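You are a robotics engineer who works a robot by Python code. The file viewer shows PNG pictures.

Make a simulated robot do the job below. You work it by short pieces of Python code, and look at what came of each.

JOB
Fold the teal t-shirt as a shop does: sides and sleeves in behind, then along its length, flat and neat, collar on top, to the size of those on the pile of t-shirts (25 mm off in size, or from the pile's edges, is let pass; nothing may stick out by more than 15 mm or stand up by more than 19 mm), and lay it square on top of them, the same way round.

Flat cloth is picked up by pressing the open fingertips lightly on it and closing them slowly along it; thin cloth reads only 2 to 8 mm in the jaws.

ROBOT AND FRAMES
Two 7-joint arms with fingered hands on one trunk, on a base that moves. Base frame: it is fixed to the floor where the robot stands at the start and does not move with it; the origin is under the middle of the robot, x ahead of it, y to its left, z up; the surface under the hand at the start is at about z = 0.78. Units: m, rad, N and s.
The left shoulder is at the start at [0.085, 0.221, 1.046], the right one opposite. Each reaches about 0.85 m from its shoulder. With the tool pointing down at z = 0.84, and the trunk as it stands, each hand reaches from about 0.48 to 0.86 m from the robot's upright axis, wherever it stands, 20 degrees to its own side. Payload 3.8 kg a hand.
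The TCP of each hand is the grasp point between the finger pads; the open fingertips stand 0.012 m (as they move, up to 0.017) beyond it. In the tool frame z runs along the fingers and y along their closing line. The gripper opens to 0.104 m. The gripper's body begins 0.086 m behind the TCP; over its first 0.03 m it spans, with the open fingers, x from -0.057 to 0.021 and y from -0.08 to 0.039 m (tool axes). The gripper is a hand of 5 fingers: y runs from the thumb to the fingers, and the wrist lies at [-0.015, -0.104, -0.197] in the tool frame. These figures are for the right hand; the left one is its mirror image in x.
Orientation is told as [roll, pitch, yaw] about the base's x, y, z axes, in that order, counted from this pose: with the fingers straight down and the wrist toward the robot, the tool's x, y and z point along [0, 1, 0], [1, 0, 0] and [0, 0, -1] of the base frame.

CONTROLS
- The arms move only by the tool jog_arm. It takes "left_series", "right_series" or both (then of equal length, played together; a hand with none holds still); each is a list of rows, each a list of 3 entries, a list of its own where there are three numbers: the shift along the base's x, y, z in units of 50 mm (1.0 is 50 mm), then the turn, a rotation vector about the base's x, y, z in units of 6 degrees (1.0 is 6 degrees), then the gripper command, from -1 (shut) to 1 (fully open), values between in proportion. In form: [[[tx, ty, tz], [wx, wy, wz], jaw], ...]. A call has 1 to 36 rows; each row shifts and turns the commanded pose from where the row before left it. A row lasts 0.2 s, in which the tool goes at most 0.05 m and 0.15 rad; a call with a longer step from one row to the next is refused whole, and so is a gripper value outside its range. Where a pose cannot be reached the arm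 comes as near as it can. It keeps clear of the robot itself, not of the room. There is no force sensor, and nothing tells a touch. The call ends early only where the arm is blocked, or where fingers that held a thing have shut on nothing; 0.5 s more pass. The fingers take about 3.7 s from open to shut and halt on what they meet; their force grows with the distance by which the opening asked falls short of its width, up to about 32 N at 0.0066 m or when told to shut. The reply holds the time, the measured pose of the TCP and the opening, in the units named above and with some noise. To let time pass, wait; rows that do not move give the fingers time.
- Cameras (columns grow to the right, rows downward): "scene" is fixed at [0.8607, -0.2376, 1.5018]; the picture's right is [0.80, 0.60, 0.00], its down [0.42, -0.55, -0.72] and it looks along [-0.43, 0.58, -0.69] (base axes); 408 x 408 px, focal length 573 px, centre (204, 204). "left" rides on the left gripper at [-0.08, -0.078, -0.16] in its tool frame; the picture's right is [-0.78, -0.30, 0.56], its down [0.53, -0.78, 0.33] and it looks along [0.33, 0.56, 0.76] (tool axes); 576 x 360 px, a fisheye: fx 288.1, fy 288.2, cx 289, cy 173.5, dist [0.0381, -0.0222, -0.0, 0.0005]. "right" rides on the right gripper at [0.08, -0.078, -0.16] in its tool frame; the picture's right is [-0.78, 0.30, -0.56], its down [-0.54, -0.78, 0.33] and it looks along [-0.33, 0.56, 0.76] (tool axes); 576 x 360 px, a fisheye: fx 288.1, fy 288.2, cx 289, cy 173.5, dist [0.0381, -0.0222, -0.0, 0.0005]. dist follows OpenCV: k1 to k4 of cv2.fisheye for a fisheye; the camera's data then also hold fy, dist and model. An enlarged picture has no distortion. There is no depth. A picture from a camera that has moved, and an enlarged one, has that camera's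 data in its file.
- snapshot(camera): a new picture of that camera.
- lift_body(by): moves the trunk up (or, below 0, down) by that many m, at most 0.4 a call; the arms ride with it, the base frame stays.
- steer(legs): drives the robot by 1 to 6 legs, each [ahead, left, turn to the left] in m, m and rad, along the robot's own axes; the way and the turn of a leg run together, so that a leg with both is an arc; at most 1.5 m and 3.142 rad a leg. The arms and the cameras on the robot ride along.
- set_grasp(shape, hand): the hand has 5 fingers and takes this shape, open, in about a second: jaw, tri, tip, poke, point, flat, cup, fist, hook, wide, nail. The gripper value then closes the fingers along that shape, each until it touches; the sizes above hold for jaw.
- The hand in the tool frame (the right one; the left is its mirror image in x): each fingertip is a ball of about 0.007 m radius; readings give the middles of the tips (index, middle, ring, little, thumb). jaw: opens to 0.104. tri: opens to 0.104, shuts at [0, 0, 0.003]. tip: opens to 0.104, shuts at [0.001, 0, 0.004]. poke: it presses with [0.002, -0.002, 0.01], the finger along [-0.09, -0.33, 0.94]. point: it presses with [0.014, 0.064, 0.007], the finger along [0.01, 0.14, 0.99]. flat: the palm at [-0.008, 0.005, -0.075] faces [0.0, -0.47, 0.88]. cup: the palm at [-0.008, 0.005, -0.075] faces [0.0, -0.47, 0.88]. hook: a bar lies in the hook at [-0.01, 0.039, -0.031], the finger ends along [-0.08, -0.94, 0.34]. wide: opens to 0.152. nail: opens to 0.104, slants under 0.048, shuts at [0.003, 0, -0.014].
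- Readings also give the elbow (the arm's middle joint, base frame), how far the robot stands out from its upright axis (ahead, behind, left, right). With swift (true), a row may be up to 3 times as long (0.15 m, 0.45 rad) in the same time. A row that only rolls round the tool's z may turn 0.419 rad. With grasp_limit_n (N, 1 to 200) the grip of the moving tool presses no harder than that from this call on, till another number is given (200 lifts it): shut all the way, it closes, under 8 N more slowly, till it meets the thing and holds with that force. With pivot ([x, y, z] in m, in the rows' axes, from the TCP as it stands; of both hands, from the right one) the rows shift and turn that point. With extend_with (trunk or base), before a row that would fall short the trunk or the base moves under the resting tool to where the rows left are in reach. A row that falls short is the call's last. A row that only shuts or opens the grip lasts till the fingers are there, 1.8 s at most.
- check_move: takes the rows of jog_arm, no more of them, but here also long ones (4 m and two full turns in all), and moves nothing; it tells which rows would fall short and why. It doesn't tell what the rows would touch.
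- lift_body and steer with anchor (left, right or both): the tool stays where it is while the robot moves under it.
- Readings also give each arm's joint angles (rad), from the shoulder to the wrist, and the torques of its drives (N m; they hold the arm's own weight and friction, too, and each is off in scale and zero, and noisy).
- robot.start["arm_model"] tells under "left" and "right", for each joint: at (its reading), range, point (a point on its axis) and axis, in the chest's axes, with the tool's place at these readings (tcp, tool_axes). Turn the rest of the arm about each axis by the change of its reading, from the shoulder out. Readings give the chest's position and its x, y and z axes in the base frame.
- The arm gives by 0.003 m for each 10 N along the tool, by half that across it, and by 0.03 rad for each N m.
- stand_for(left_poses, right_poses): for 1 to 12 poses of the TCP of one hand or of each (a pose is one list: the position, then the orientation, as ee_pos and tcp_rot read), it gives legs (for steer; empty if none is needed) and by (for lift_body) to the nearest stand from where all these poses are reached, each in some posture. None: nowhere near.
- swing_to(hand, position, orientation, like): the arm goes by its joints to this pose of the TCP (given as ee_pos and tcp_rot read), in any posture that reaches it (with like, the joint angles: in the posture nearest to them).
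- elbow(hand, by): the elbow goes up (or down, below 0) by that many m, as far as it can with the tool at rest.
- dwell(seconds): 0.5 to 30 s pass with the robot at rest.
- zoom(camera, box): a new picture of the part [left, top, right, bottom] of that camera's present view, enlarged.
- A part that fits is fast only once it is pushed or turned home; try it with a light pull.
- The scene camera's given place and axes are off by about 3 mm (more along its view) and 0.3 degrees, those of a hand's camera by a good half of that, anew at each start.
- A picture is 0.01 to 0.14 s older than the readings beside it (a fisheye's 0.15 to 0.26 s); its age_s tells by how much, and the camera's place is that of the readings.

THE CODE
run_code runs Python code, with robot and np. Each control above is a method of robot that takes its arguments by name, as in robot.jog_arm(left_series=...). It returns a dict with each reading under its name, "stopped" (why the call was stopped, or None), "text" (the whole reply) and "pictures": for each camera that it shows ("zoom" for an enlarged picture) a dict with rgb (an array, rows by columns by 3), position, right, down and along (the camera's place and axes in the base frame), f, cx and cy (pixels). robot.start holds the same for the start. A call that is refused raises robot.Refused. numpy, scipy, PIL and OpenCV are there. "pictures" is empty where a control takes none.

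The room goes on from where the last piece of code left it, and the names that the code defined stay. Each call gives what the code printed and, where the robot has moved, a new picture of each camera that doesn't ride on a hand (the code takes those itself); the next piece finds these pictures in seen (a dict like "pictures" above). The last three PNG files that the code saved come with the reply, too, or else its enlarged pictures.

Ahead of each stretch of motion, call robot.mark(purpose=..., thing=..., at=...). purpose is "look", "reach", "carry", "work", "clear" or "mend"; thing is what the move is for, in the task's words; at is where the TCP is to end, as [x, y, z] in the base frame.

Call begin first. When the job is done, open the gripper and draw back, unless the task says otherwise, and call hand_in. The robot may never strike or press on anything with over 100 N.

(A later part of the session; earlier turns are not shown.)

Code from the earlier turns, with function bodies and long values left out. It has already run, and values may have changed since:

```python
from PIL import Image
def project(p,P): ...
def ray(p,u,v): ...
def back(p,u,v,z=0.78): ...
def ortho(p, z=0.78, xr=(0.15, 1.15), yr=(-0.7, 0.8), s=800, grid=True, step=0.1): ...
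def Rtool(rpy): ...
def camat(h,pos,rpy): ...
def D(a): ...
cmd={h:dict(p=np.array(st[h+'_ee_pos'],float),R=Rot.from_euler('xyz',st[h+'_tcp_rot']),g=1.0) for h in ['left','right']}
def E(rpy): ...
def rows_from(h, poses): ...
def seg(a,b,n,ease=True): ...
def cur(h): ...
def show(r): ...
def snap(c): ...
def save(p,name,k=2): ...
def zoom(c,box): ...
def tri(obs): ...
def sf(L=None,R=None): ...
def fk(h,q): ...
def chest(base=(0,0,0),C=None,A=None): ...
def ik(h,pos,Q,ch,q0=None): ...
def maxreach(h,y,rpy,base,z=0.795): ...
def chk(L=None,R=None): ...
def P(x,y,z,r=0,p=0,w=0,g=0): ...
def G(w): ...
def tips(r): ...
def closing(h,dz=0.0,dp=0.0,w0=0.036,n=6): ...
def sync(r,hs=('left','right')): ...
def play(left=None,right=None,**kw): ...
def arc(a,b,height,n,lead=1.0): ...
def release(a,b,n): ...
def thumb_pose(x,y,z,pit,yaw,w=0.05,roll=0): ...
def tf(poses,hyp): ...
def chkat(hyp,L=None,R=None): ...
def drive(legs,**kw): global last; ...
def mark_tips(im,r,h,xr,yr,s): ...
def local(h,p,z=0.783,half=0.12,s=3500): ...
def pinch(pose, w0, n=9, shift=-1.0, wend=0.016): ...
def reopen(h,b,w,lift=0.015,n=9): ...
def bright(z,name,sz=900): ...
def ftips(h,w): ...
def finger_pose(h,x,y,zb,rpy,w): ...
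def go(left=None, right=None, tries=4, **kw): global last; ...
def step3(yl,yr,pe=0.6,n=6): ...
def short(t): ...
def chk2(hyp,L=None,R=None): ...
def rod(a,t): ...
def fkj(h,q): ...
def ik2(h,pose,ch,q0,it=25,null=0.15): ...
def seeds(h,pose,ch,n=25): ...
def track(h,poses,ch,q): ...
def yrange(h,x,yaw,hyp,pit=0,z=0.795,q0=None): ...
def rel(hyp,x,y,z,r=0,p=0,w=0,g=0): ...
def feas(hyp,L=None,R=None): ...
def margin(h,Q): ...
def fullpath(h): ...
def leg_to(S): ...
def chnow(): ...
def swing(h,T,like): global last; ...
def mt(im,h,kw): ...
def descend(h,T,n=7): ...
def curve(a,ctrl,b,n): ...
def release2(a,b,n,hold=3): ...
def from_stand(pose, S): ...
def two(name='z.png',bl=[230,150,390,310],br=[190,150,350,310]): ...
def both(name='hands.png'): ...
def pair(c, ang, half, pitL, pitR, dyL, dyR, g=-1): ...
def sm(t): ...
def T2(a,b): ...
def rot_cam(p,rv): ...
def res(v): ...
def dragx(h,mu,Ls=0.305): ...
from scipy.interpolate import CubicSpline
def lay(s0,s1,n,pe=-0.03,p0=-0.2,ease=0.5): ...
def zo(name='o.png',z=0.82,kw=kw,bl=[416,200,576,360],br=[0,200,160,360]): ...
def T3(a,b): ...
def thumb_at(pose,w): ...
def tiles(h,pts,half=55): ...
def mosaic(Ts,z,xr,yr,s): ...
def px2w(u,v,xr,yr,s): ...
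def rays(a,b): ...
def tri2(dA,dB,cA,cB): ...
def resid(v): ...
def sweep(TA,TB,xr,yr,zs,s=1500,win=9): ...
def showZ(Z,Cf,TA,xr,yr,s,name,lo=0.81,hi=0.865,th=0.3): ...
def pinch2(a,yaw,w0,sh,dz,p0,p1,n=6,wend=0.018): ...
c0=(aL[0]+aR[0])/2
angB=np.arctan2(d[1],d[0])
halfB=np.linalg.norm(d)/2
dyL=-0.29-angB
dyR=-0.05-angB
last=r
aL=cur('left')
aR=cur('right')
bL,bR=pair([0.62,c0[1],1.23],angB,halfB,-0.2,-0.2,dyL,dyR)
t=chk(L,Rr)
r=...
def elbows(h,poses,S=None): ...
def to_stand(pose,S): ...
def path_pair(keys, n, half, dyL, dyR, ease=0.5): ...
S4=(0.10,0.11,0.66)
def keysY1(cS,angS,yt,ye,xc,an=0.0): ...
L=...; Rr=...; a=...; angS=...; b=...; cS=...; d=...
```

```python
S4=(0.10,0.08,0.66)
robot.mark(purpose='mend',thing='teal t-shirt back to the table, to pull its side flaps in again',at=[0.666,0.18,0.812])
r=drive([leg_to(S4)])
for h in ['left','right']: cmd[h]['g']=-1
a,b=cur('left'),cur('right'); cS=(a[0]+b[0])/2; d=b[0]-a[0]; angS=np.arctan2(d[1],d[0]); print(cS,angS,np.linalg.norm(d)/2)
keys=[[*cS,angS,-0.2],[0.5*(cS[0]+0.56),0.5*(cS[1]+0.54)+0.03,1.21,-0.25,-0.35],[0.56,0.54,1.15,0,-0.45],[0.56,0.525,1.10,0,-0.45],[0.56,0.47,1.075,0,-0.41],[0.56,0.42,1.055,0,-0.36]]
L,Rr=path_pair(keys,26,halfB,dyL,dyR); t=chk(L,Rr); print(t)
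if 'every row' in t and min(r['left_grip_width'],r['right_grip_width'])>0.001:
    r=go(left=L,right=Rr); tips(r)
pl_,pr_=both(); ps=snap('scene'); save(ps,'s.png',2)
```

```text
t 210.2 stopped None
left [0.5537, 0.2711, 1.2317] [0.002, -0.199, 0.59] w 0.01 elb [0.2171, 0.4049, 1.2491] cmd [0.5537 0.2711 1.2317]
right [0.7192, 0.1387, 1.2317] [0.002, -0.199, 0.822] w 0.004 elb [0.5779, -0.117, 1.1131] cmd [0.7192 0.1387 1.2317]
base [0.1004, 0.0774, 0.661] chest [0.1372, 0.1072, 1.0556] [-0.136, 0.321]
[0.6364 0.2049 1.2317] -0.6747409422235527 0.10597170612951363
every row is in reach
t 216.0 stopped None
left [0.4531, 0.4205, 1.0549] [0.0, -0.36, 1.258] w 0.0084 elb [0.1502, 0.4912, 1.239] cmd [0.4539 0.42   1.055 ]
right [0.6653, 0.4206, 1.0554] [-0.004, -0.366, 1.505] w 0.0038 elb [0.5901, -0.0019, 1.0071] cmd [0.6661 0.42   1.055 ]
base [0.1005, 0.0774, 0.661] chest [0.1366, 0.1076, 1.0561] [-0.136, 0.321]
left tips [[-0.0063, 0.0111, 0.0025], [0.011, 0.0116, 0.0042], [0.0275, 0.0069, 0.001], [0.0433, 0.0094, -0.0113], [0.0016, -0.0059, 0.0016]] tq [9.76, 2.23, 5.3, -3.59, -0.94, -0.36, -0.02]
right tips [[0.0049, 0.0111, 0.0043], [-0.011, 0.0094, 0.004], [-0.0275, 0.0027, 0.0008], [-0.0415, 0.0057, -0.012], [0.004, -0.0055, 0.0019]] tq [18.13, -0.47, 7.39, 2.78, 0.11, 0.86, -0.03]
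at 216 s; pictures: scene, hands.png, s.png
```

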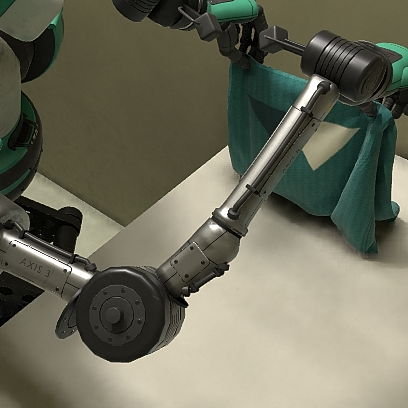

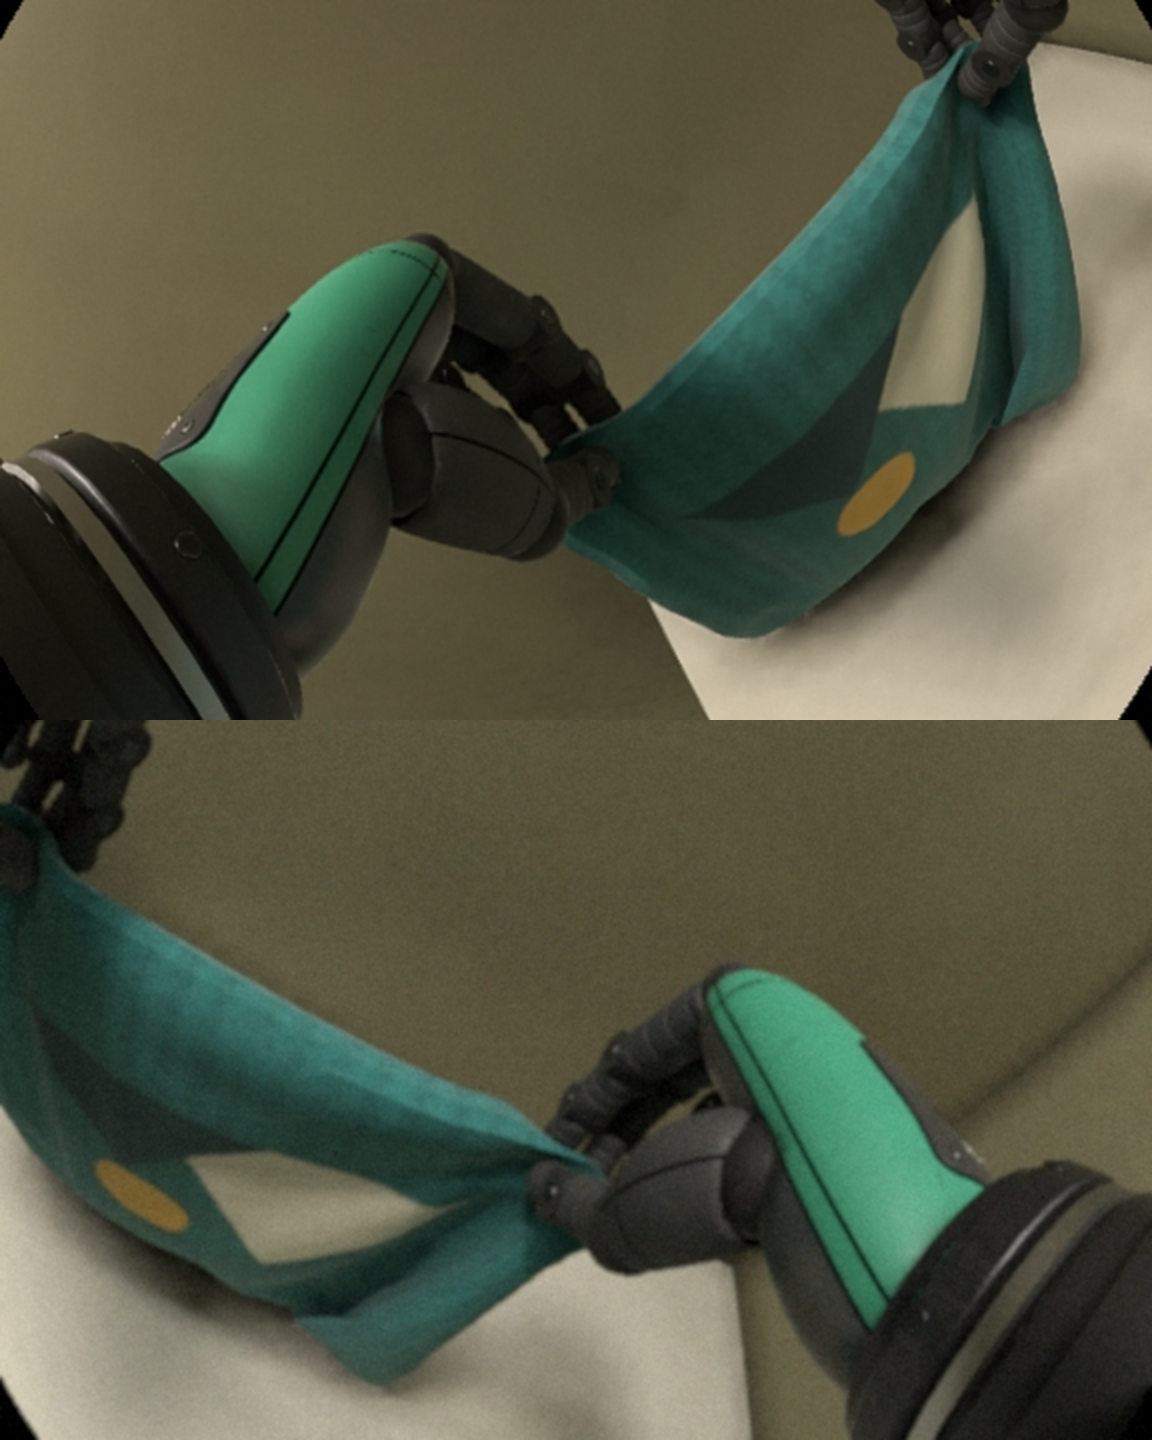

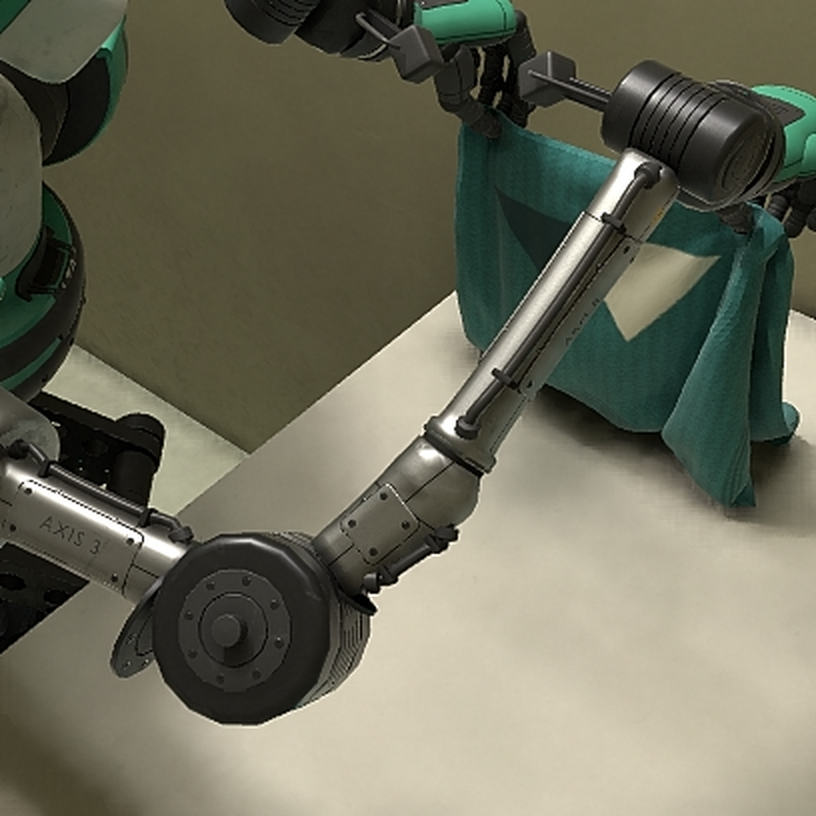

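```python
zs_=zoom('scene',[208,70,408,270]); bright(zs_,'s.png',1000)
zL=zoom('left',[430,90,576,240]); zR=zoom('right',[110,200,290,360])
im=Image.new('RGB',(1600,800))
for i,z in enumerate([zL,zR]):
    a=np.clip((z['rgb']/255.)**0.65*255,0,255).astype(np.uint8); im.paste(Image.fromarray(a).resize((800,800),Image.LANCZOS),(800*i,0))
im.save('z.png')
for u,v in [(740,505),(665,440),(795,435),(480,352),(620,430)]: print(np.round(back(ps,u/2,v/2,0.785),3))
```

```text
[0.701 0.434 0.785]
[0.615 0.465 0.785]
[0.704 0.539 0.785]
[0.419 0.465 0.785]
[0.578 0.452 0.785]
at 216 s; pictures: s.png, z.png
```

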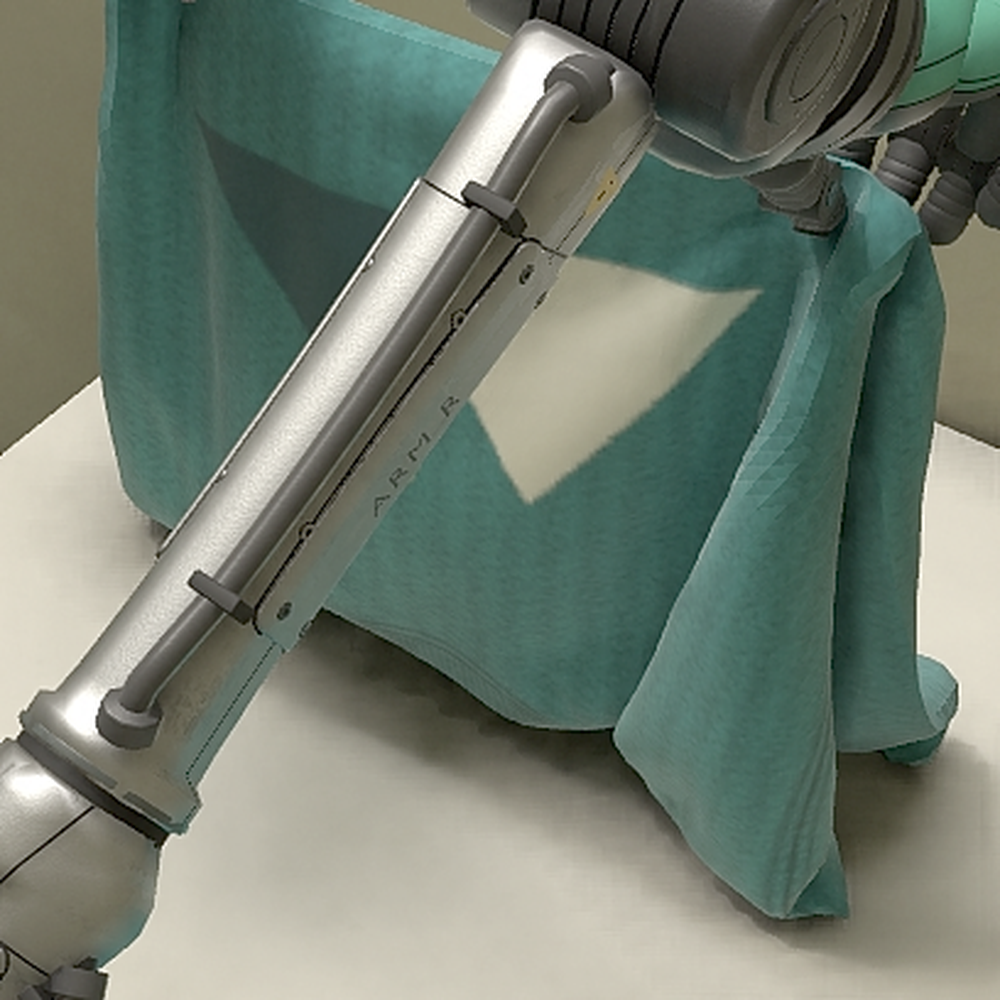

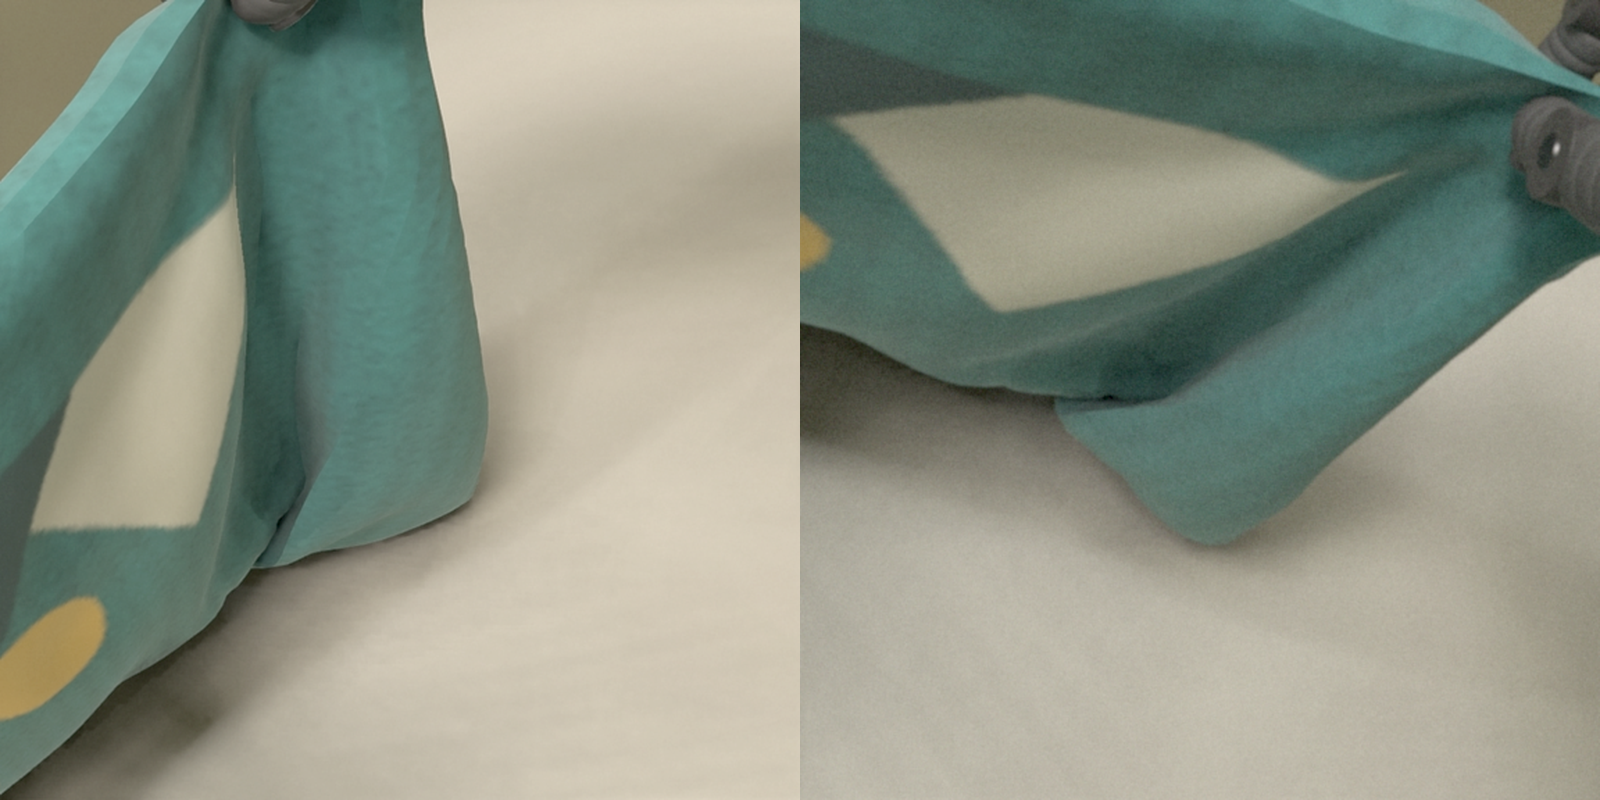

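```python
aL=cur('left'); aR=cur('right')
bL=P(0.452,0.455,1.115,0,-0.3,1.26,-1); bR=P(0.669,0.455,1.115,0,-0.3,1.85,-1)
L=seg(aL,bL,7); Rr=seg(aR,bR,7); t=chk(L,Rr); print(t)
if 'every row' in t:
    r=go(left=L,right=Rr); tips(r)
    pl_,pr_=both(); zs_=zoom('scene',[188,30,408,270]); bright(zs_,'s.png',1000)
```

```text
every row is in reach
t 218.3 stopped None
left [0.4518, 0.4557, 1.1154] [-0.004, -0.302, 1.258] w 0.0084 elb [0.121, 0.5001, 1.2461] cmd [0.452 0.455 1.115]
right [0.6681, 0.456, 1.1152] [-0.002, -0.303, 1.85] w 0.0038 elb [0.561, 0.0879, 1.09] cmd [0.669 0.455 1.115]
base [0.1004, 0.0774, 0.661] chest [0.1367, 0.1075, 1.0559] [-0.136, 0.321]
left tips [[-0.0063, 0.0111, 0.0025], [0.011, 0.0116, 0.0042], [0.0275, 0.0069, 0.001], [0.0433, 0.0094, -0.0113], [0.0016, -0.0059, 0.0016]] tq [10.77, 0.69, 5.11, -3.4, -1.02, -0.28, 0.06]
right tips [[0.0049, 0.0111, 0.0043], [-0.0113, 0.0079, 0.003], [-0.0275, 0.0027, 0.0008], [-0.0415, 0.0057, -0.012], [0.004, -0.0055, 0.0019]] tq [19.54, -0.22, 5.14, 4.51, 0.54, 0.74, -0.01]
at 219 s; pictures: scene, hands.png, s.png
```

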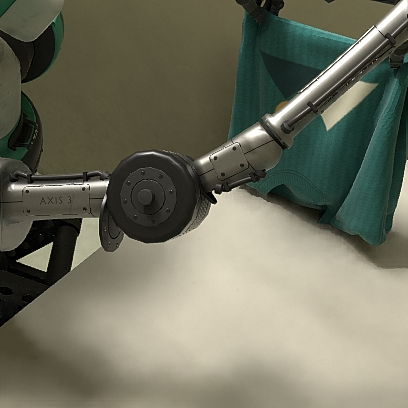

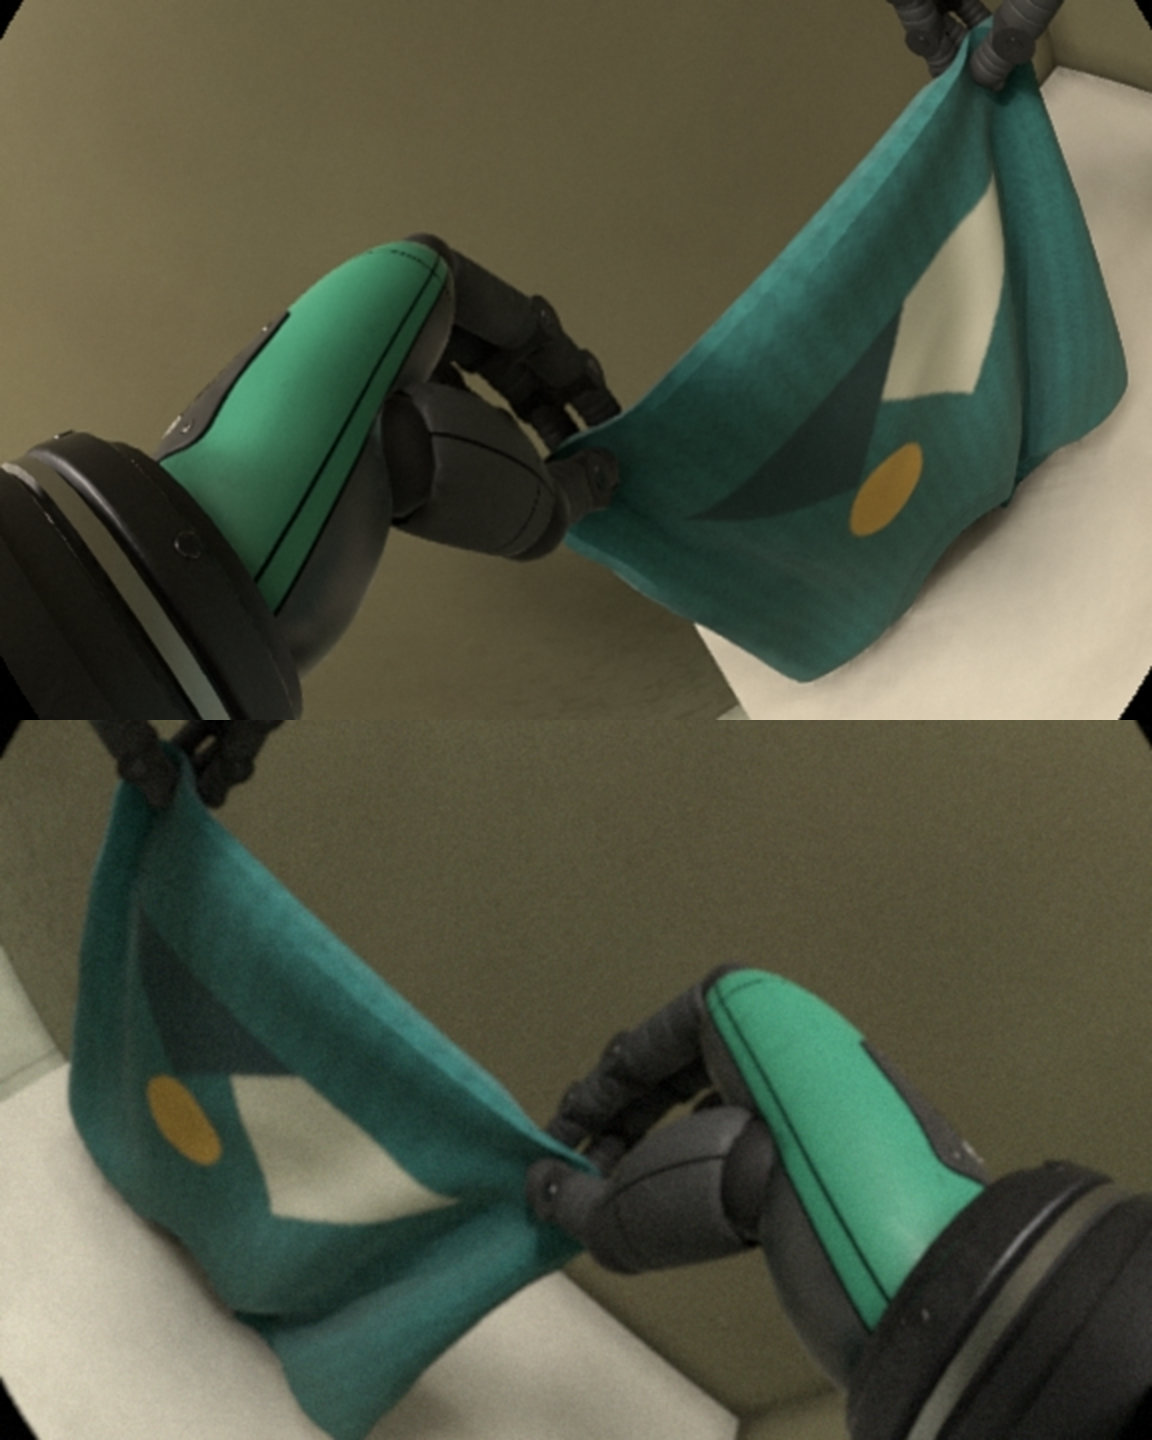

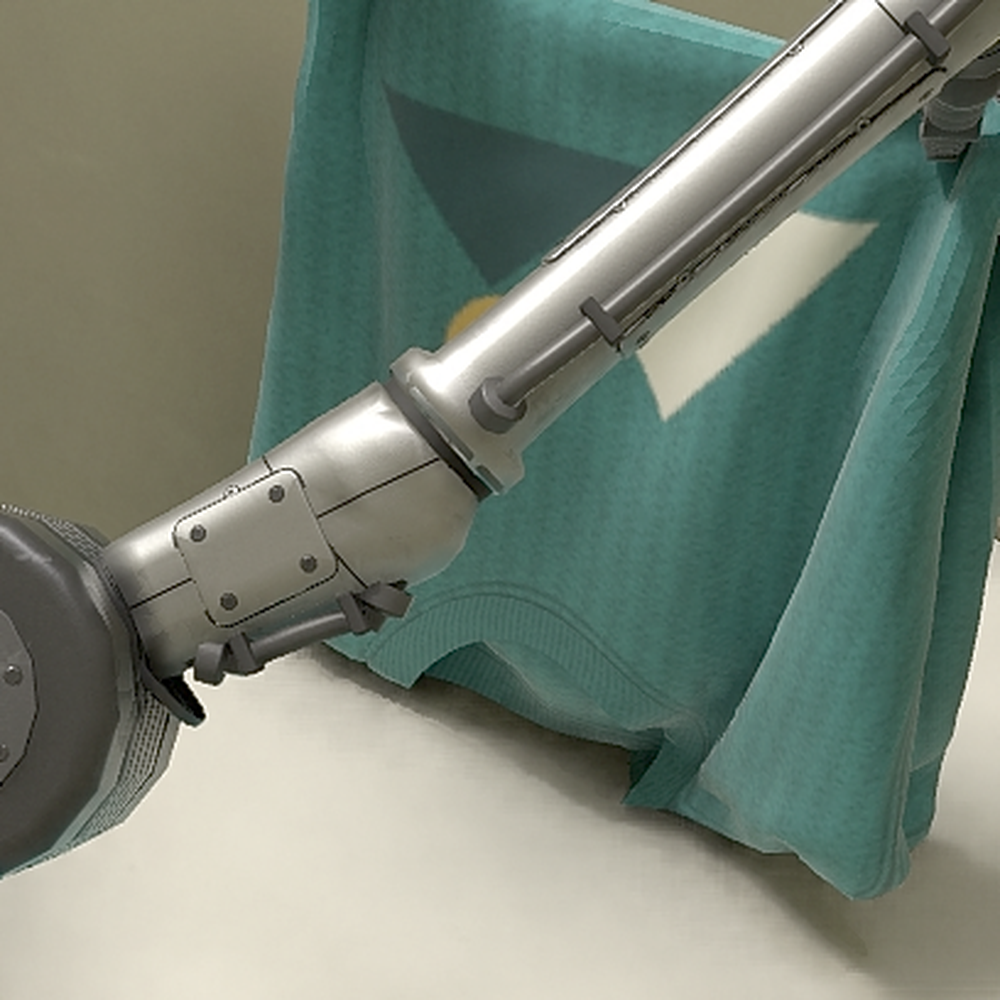

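```python
def path2(KL,KR,n,ease=0.5,g=-1):
    # keys per hand: x,y,z,pitch,yaw
    from scipy.interpolate import PchipInterpolator
    KL=np.array(KL,float); KR=np.array(KR,float); c=(KL[:,:3]+KR[:,:3])/2
    sl=np.r_[0,np.cumsum(np.linalg.norm(np.diff(c,axis=0),axis=1)+1e-4)]; out=[]
    for K in (KL,KR):
        cp=CubicSpline(sl,K[:,:3],bc_type='natural'); ca=PchipInterpolator(sl,K[:,3:]); o=[]
        for i in range(1,n+1):
            t=i/n; s_=sl[-1]*((1-ease)*t+ease*(0.5-0.5*np.cos(np.pi*t))); pt,yw=ca(s_); o.append((cp(s_),E([0,pt,yw]),g))
        out.append(o)
    return out
C=[(0.5605,0.455,1.115,-0.3,1.85),(0.572,0.51,1.145,-0.45,1.78),(0.578,0.54,1.125,-0.5,1.75),(0.575,0.51,1.09,-0.45,1.78),(0.567,0.445,1.06,-0.38,1.8),(0.56,0.345,0.98,-0.25,1.75),(0.558,0.25,0.89,-0.17,1.65),(0.558,0.182,0.815,-0.15,1.55)]
hs=0.1085
L,Rr=path2([(x-hs,y,z,p,1.26) for x,y,z,p,w in C],[(x+hs,y,z,p,w) for x,y,z,p,w in C],30)
t=chk(L,Rr); print(t)
if 'every row' in t:
    r=go(left=L,right=Rr); tips(r)
    pl_,pr_=both(); ps=snap('scene'); zs_=zoom('scene',[128,100,408,380]); bright(zs_,'s.png',1000)
```

```text
every row is in reach
t 226.1 stopped None
left [0.4486, 0.1821, 0.8154] [0.002, -0.15, 1.256] w 0.006 elb [0.3149, 0.3678, 1.083] cmd [0.4495 0.182  0.815 ]
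right [0.6658, 0.1819, 0.8161] [-0.004, -0.152, 1.55] w 0.0032 elb [0.5171, -0.2389, 1.003] cmd [0.6665 0.182  0.815 ]
base [0.1005, 0.0774, 0.661] chest [0.1366, 0.1074, 1.0559] [-0.136, 0.321]
left tips [[-0.0078, 0.0107, 0.0044], [0.0109, 0.0104, 0.0039], [0.0273, 0.0055, 0.0012], [0.0426, 0.0073, -0.0118], [0.0014, -0.0072, 0.002]] tq [8.45, 1.82, 6.26, 0.0, -0.19, -0.56, -0.02]
right tips [[0.0049, 0.0111, 0.0043], [-0.0113, 0.0079, 0.003], [-0.0275, 0.0027, 0.0008], [-0.0417, 0.0049, -0.0124], [0.0036, -0.0074, 0.001]] tq [10.27, 7.6, 8.67, 1.47, 0.16, 0.54, 0.04]
at 226 s; pictures: scene, hands.png, s.png
```

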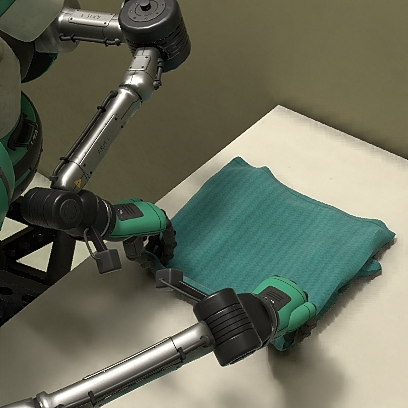

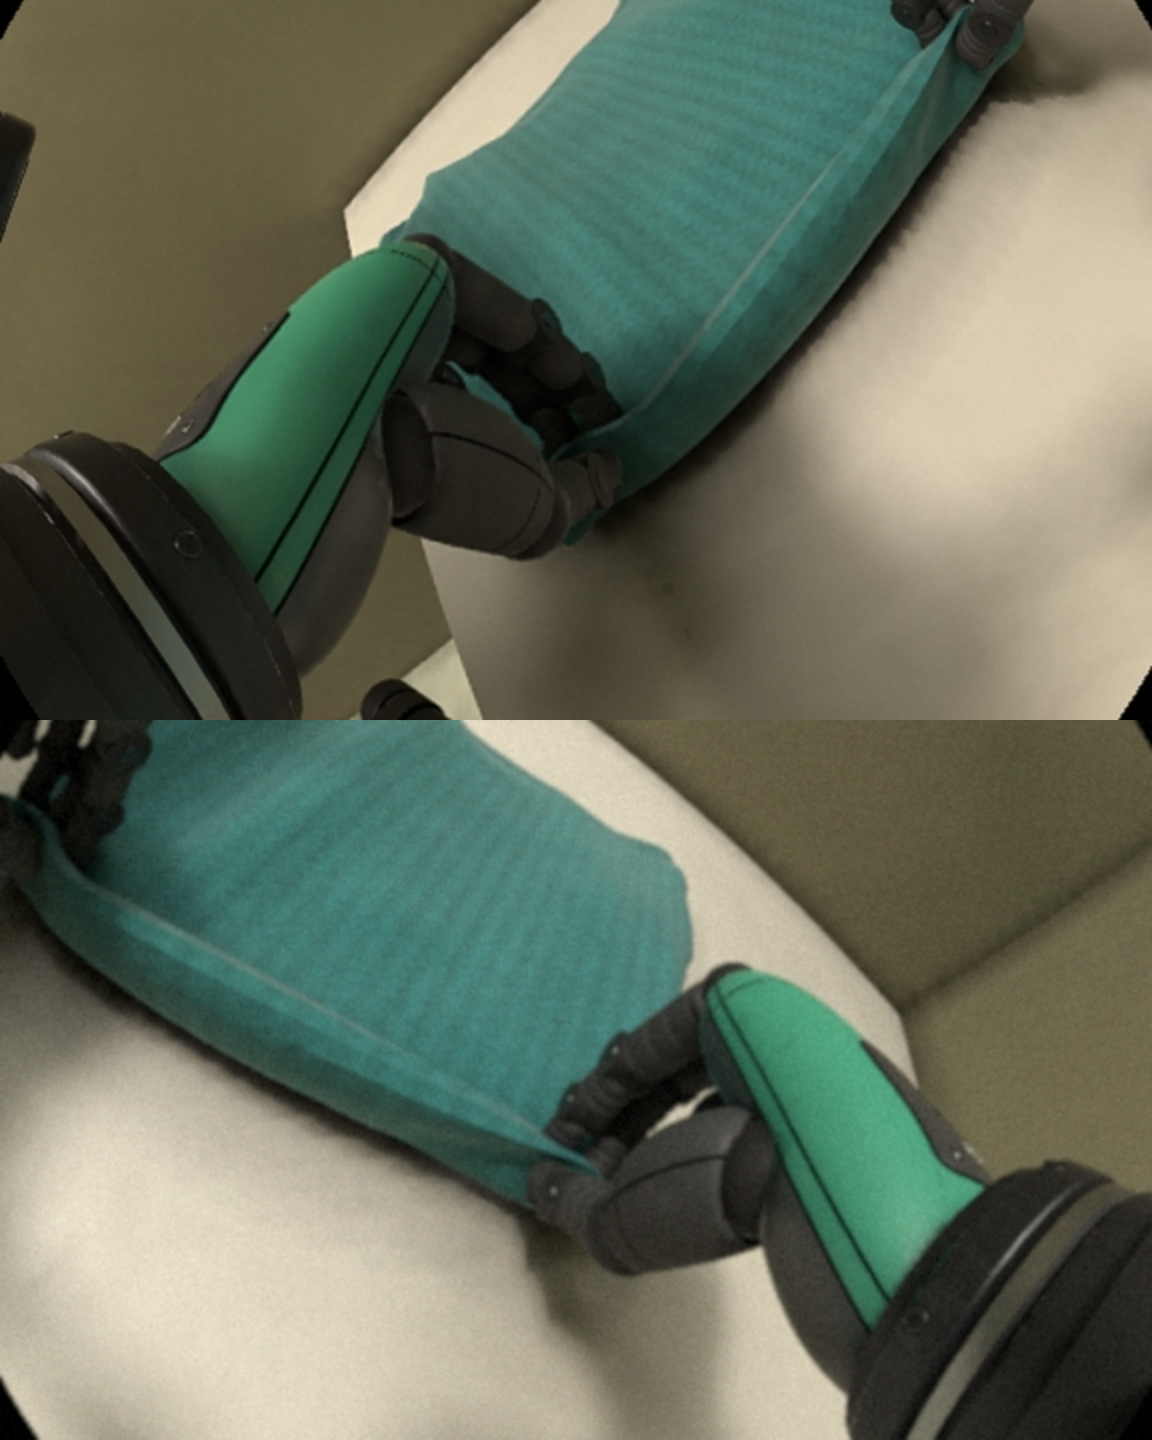

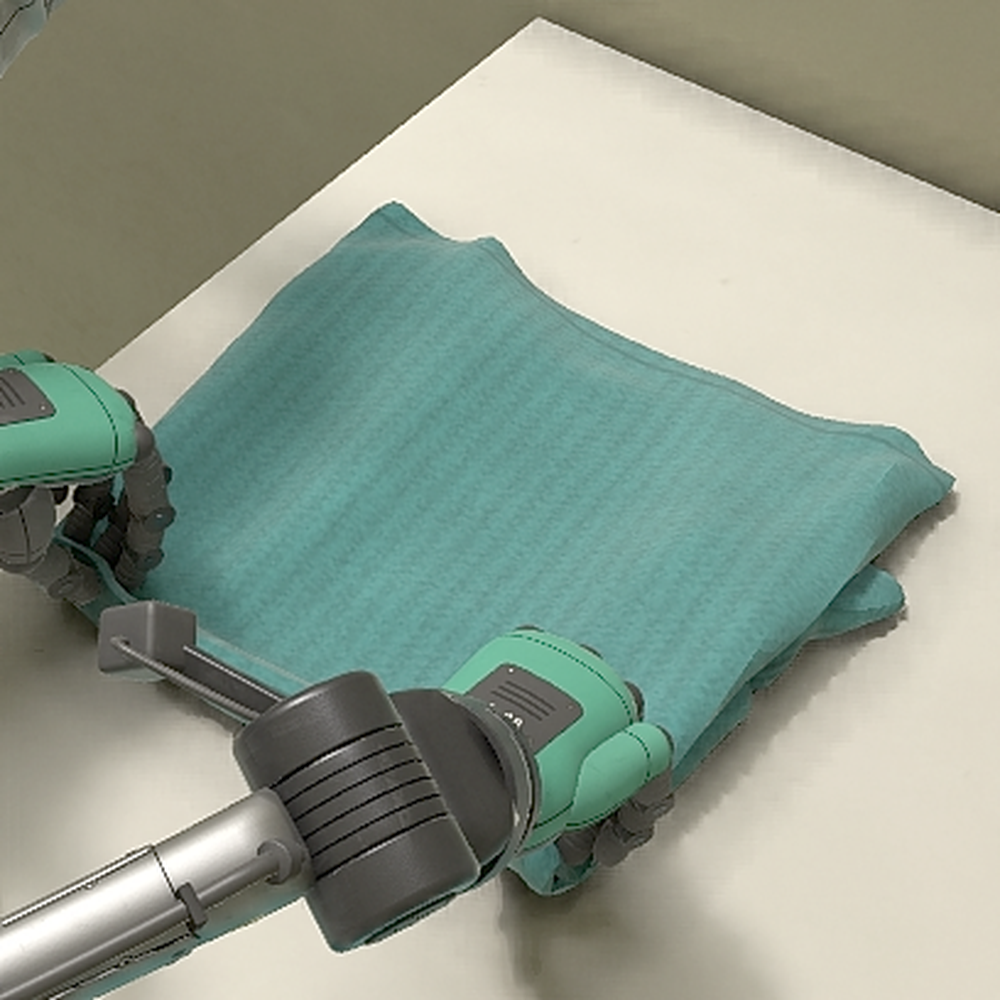

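```python
zs_=zoom('scene',[298,200,408,340]); bright(zs_,'s.png',1000)
ortho(ps,z=0.80,xr=(0.33,0.8),yr=(0.1,0.62),s=1800,step=0.05).save('o.png')
zL=zoom('left',[150,20,290,160]); zR=zoom('right',[230,20,390,180])
im=Image.new('RGB',(1600,800))
for i,z in enumerate([zL,zR]):
    a=np.clip((z['rgb']/255.)**0.65*255,0,255).astype(np.uint8); im.paste(Image.fromarray(a).resize((800,800),Image.LANCZOS),(800*i,0))
im.save('z.png')
```

```text
at 226 s; pictures: s.png, o.png, z.png
```

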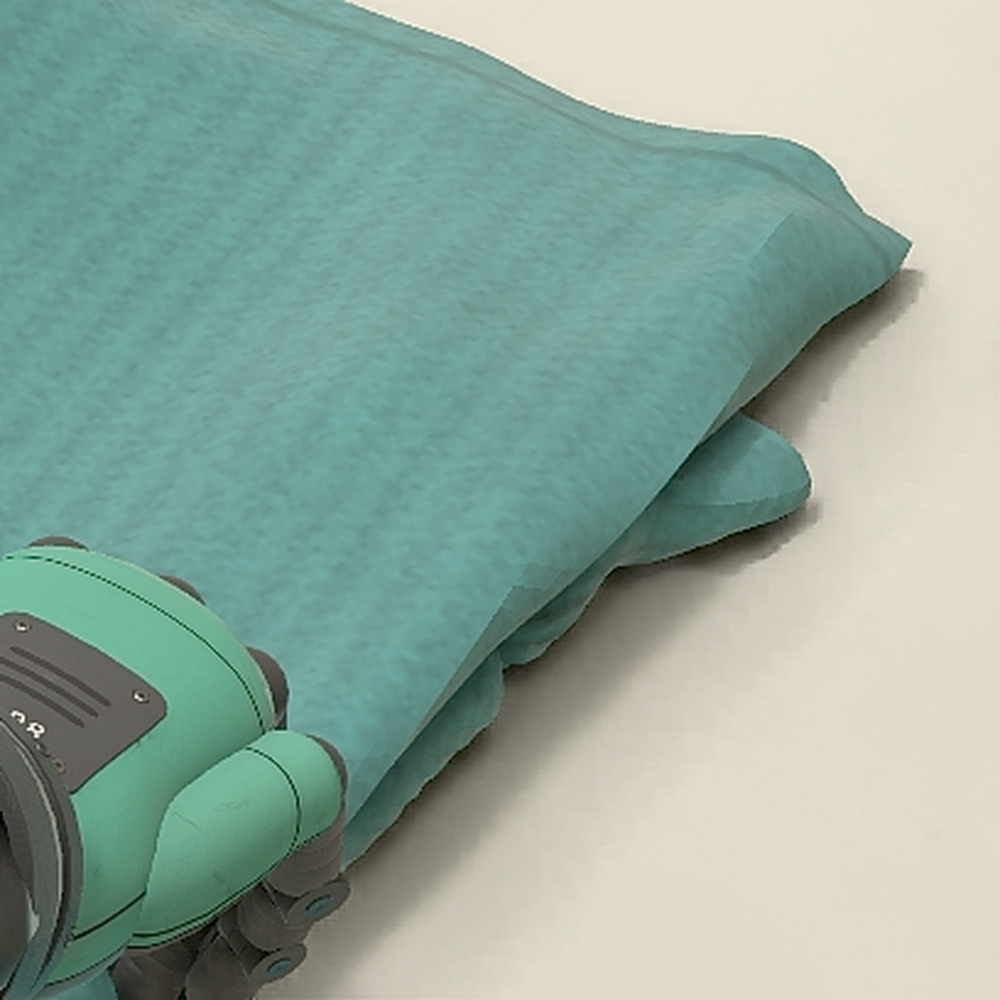

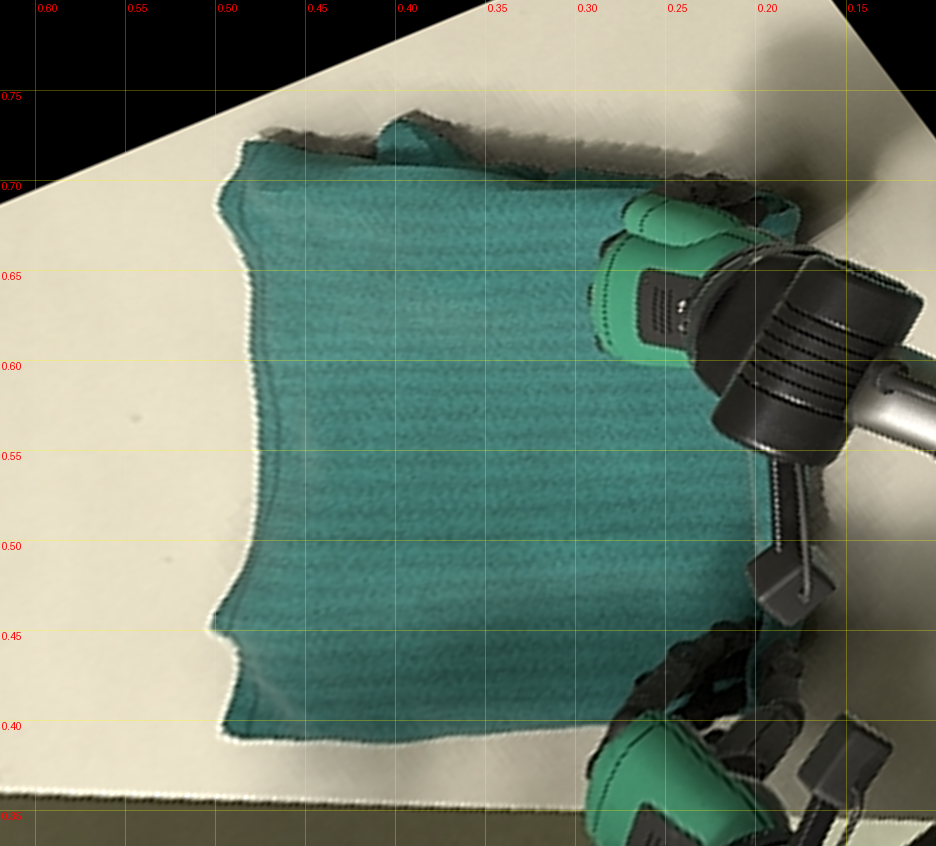

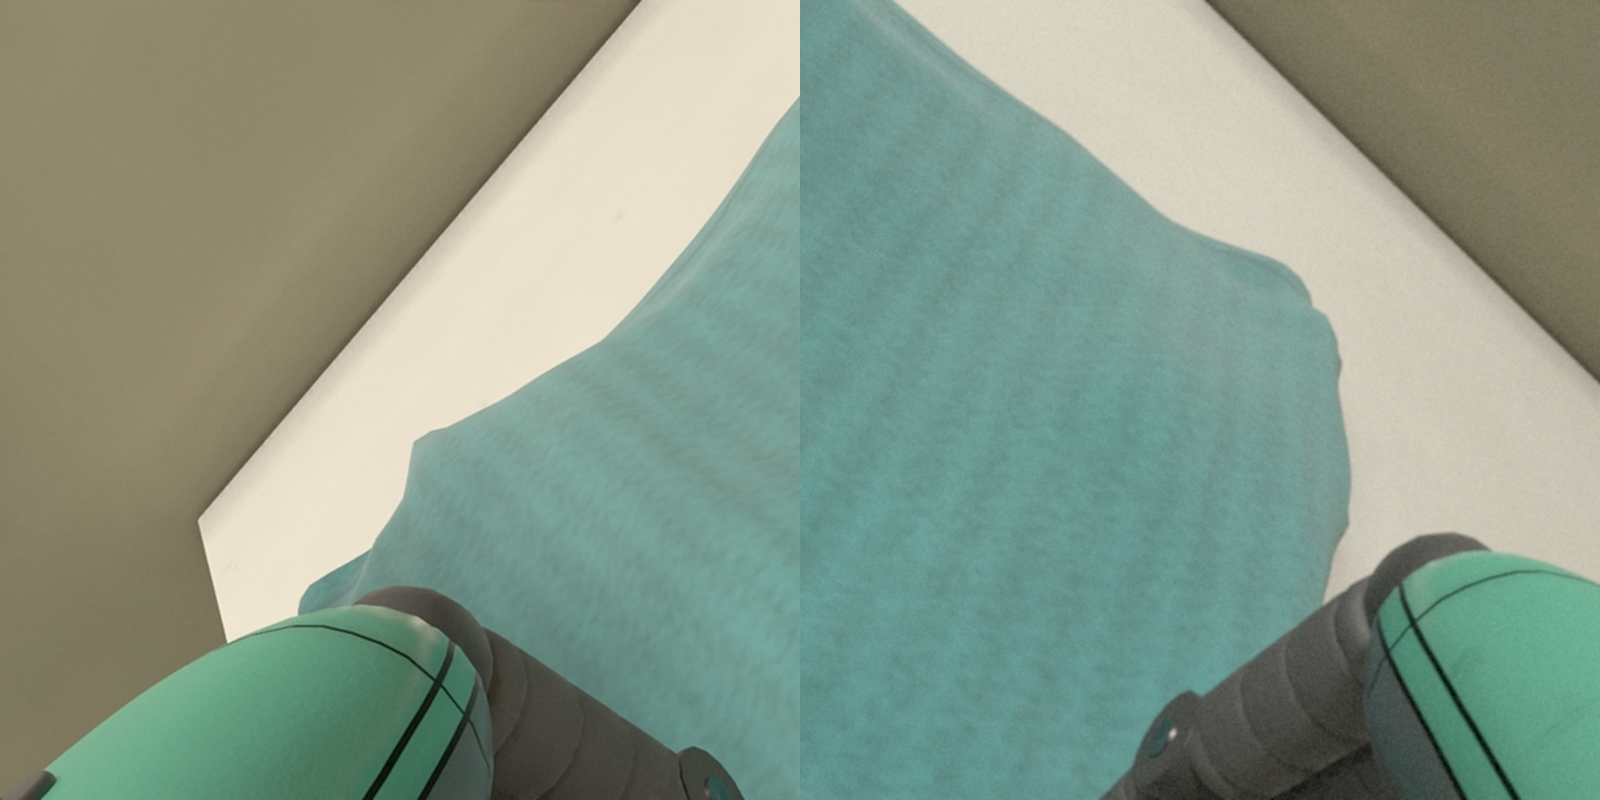

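```python
C=[(0.558,0.182,0.815,-0.15,1.55),(0.558,0.25,0.93,-0.2,1.65),(0.56,0.35,1.06,-0.3,1.75),(0.562,0.45,1.145,-0.42,1.78),(0.565,0.535,1.175,-0.5,1.76)]
L,Rr=path2([(x-hs,y,z,p,1.26) for x,y,z,p,w in C],[(x+hs,y,z,p,w) for x,y,z,p,w in C],20,ease=0.8)
t=chk(L,Rr); print(t)
if 'every row' in t:
    r=go(left=L,right=Rr); tips(r)
    pl_,pr_=both(); ps=snap('scene'); zs_=zoom('scene',[188,0,408,240]); bright(zs_,'s.png',1000); two()
```

```text
right hand would fall short: row 19, 20 (row 19: the arm is stretched; short by 0.007 m and 0.0 rad; no clear posture reaches the last pose from here; it does with the base 0.1 m ahead and 0.0 to the left; it does with the tool turned by [0.506, 0.105, 0.0] rad about the base axes; with extend_with the robot looks for a place from which the rows are in reach)
at 226 s; pictures: scene
```

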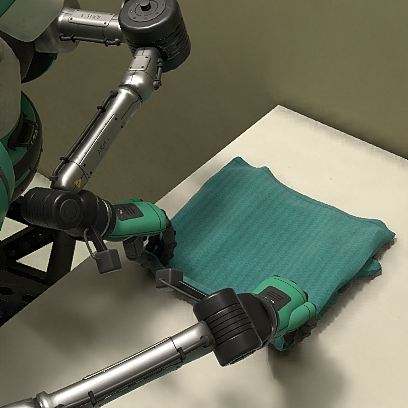

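```python
C=[(0.558,0.182,0.815,-0.15,1.55),(0.558,0.25,0.93,-0.2,1.65),(0.559,0.35,1.06,-0.3,1.75),(0.56,0.445,1.14,-0.42,1.76),(0.56,0.525,1.165,-0.5,1.74)]
L,Rr=path2([(x-hs,y,z,p,1.26) for x,y,z,p,w in C],[(x+hs,y,z,p,w) for x,y,z,p,w in C],20,ease=0.8)
t=chk(L,Rr); print(t)
if 'every row' in t:
    r=go(left=L,right=Rr); tips(r)
    pl_,pr_=both(); ps=snap('scene'); zs_=zoom('scene',[188,0,408,240]); bright(zs_,'s.png',1000); two()
```

```text
every row is in reach
t 231.1 stopped None
left [0.4508, 0.5259, 1.1653] [0.004, -0.501, 1.258] w 0.005 elb [0.0899, 0.5051, 1.253] cmd [0.4515 0.525  1.165 ]
right [0.6681, 0.5253, 1.1655] [-0.007, -0.501, 1.74] w 0.0032 elb [0.5289, 0.1252, 1.125] cmd [0.6685 0.525  1.165 ]
base [0.1005, 0.0774, 0.661] chest [0.1369, 0.1076, 1.0558] [-0.136, 0.321]
left tips [[-0.0078, 0.0107, 0.0044], [0.0112, 0.0113, 0.004], [0.0273, 0.0055, 0.0012], [0.0426, 0.0073, -0.0118], [0.0014, -0.0072, 0.002]] tq [10.78, 0.48, 5.26, -4.05, -1.18, -0.07, -0.02]
right tips [[0.0049, 0.0111, 0.0043], [-0.0113, 0.0079, 0.003], [-0.0275, 0.0027, 0.0008], [-0.0417, 0.0049, -0.0124], [0.0039, -0.0056, 0.0018]] tq [19.84, 0.29, 4.25, 5.24, 0.67, 0.86, -0.01]
at 232 s; pictures: scene, hands.png, s.png, z.png
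```

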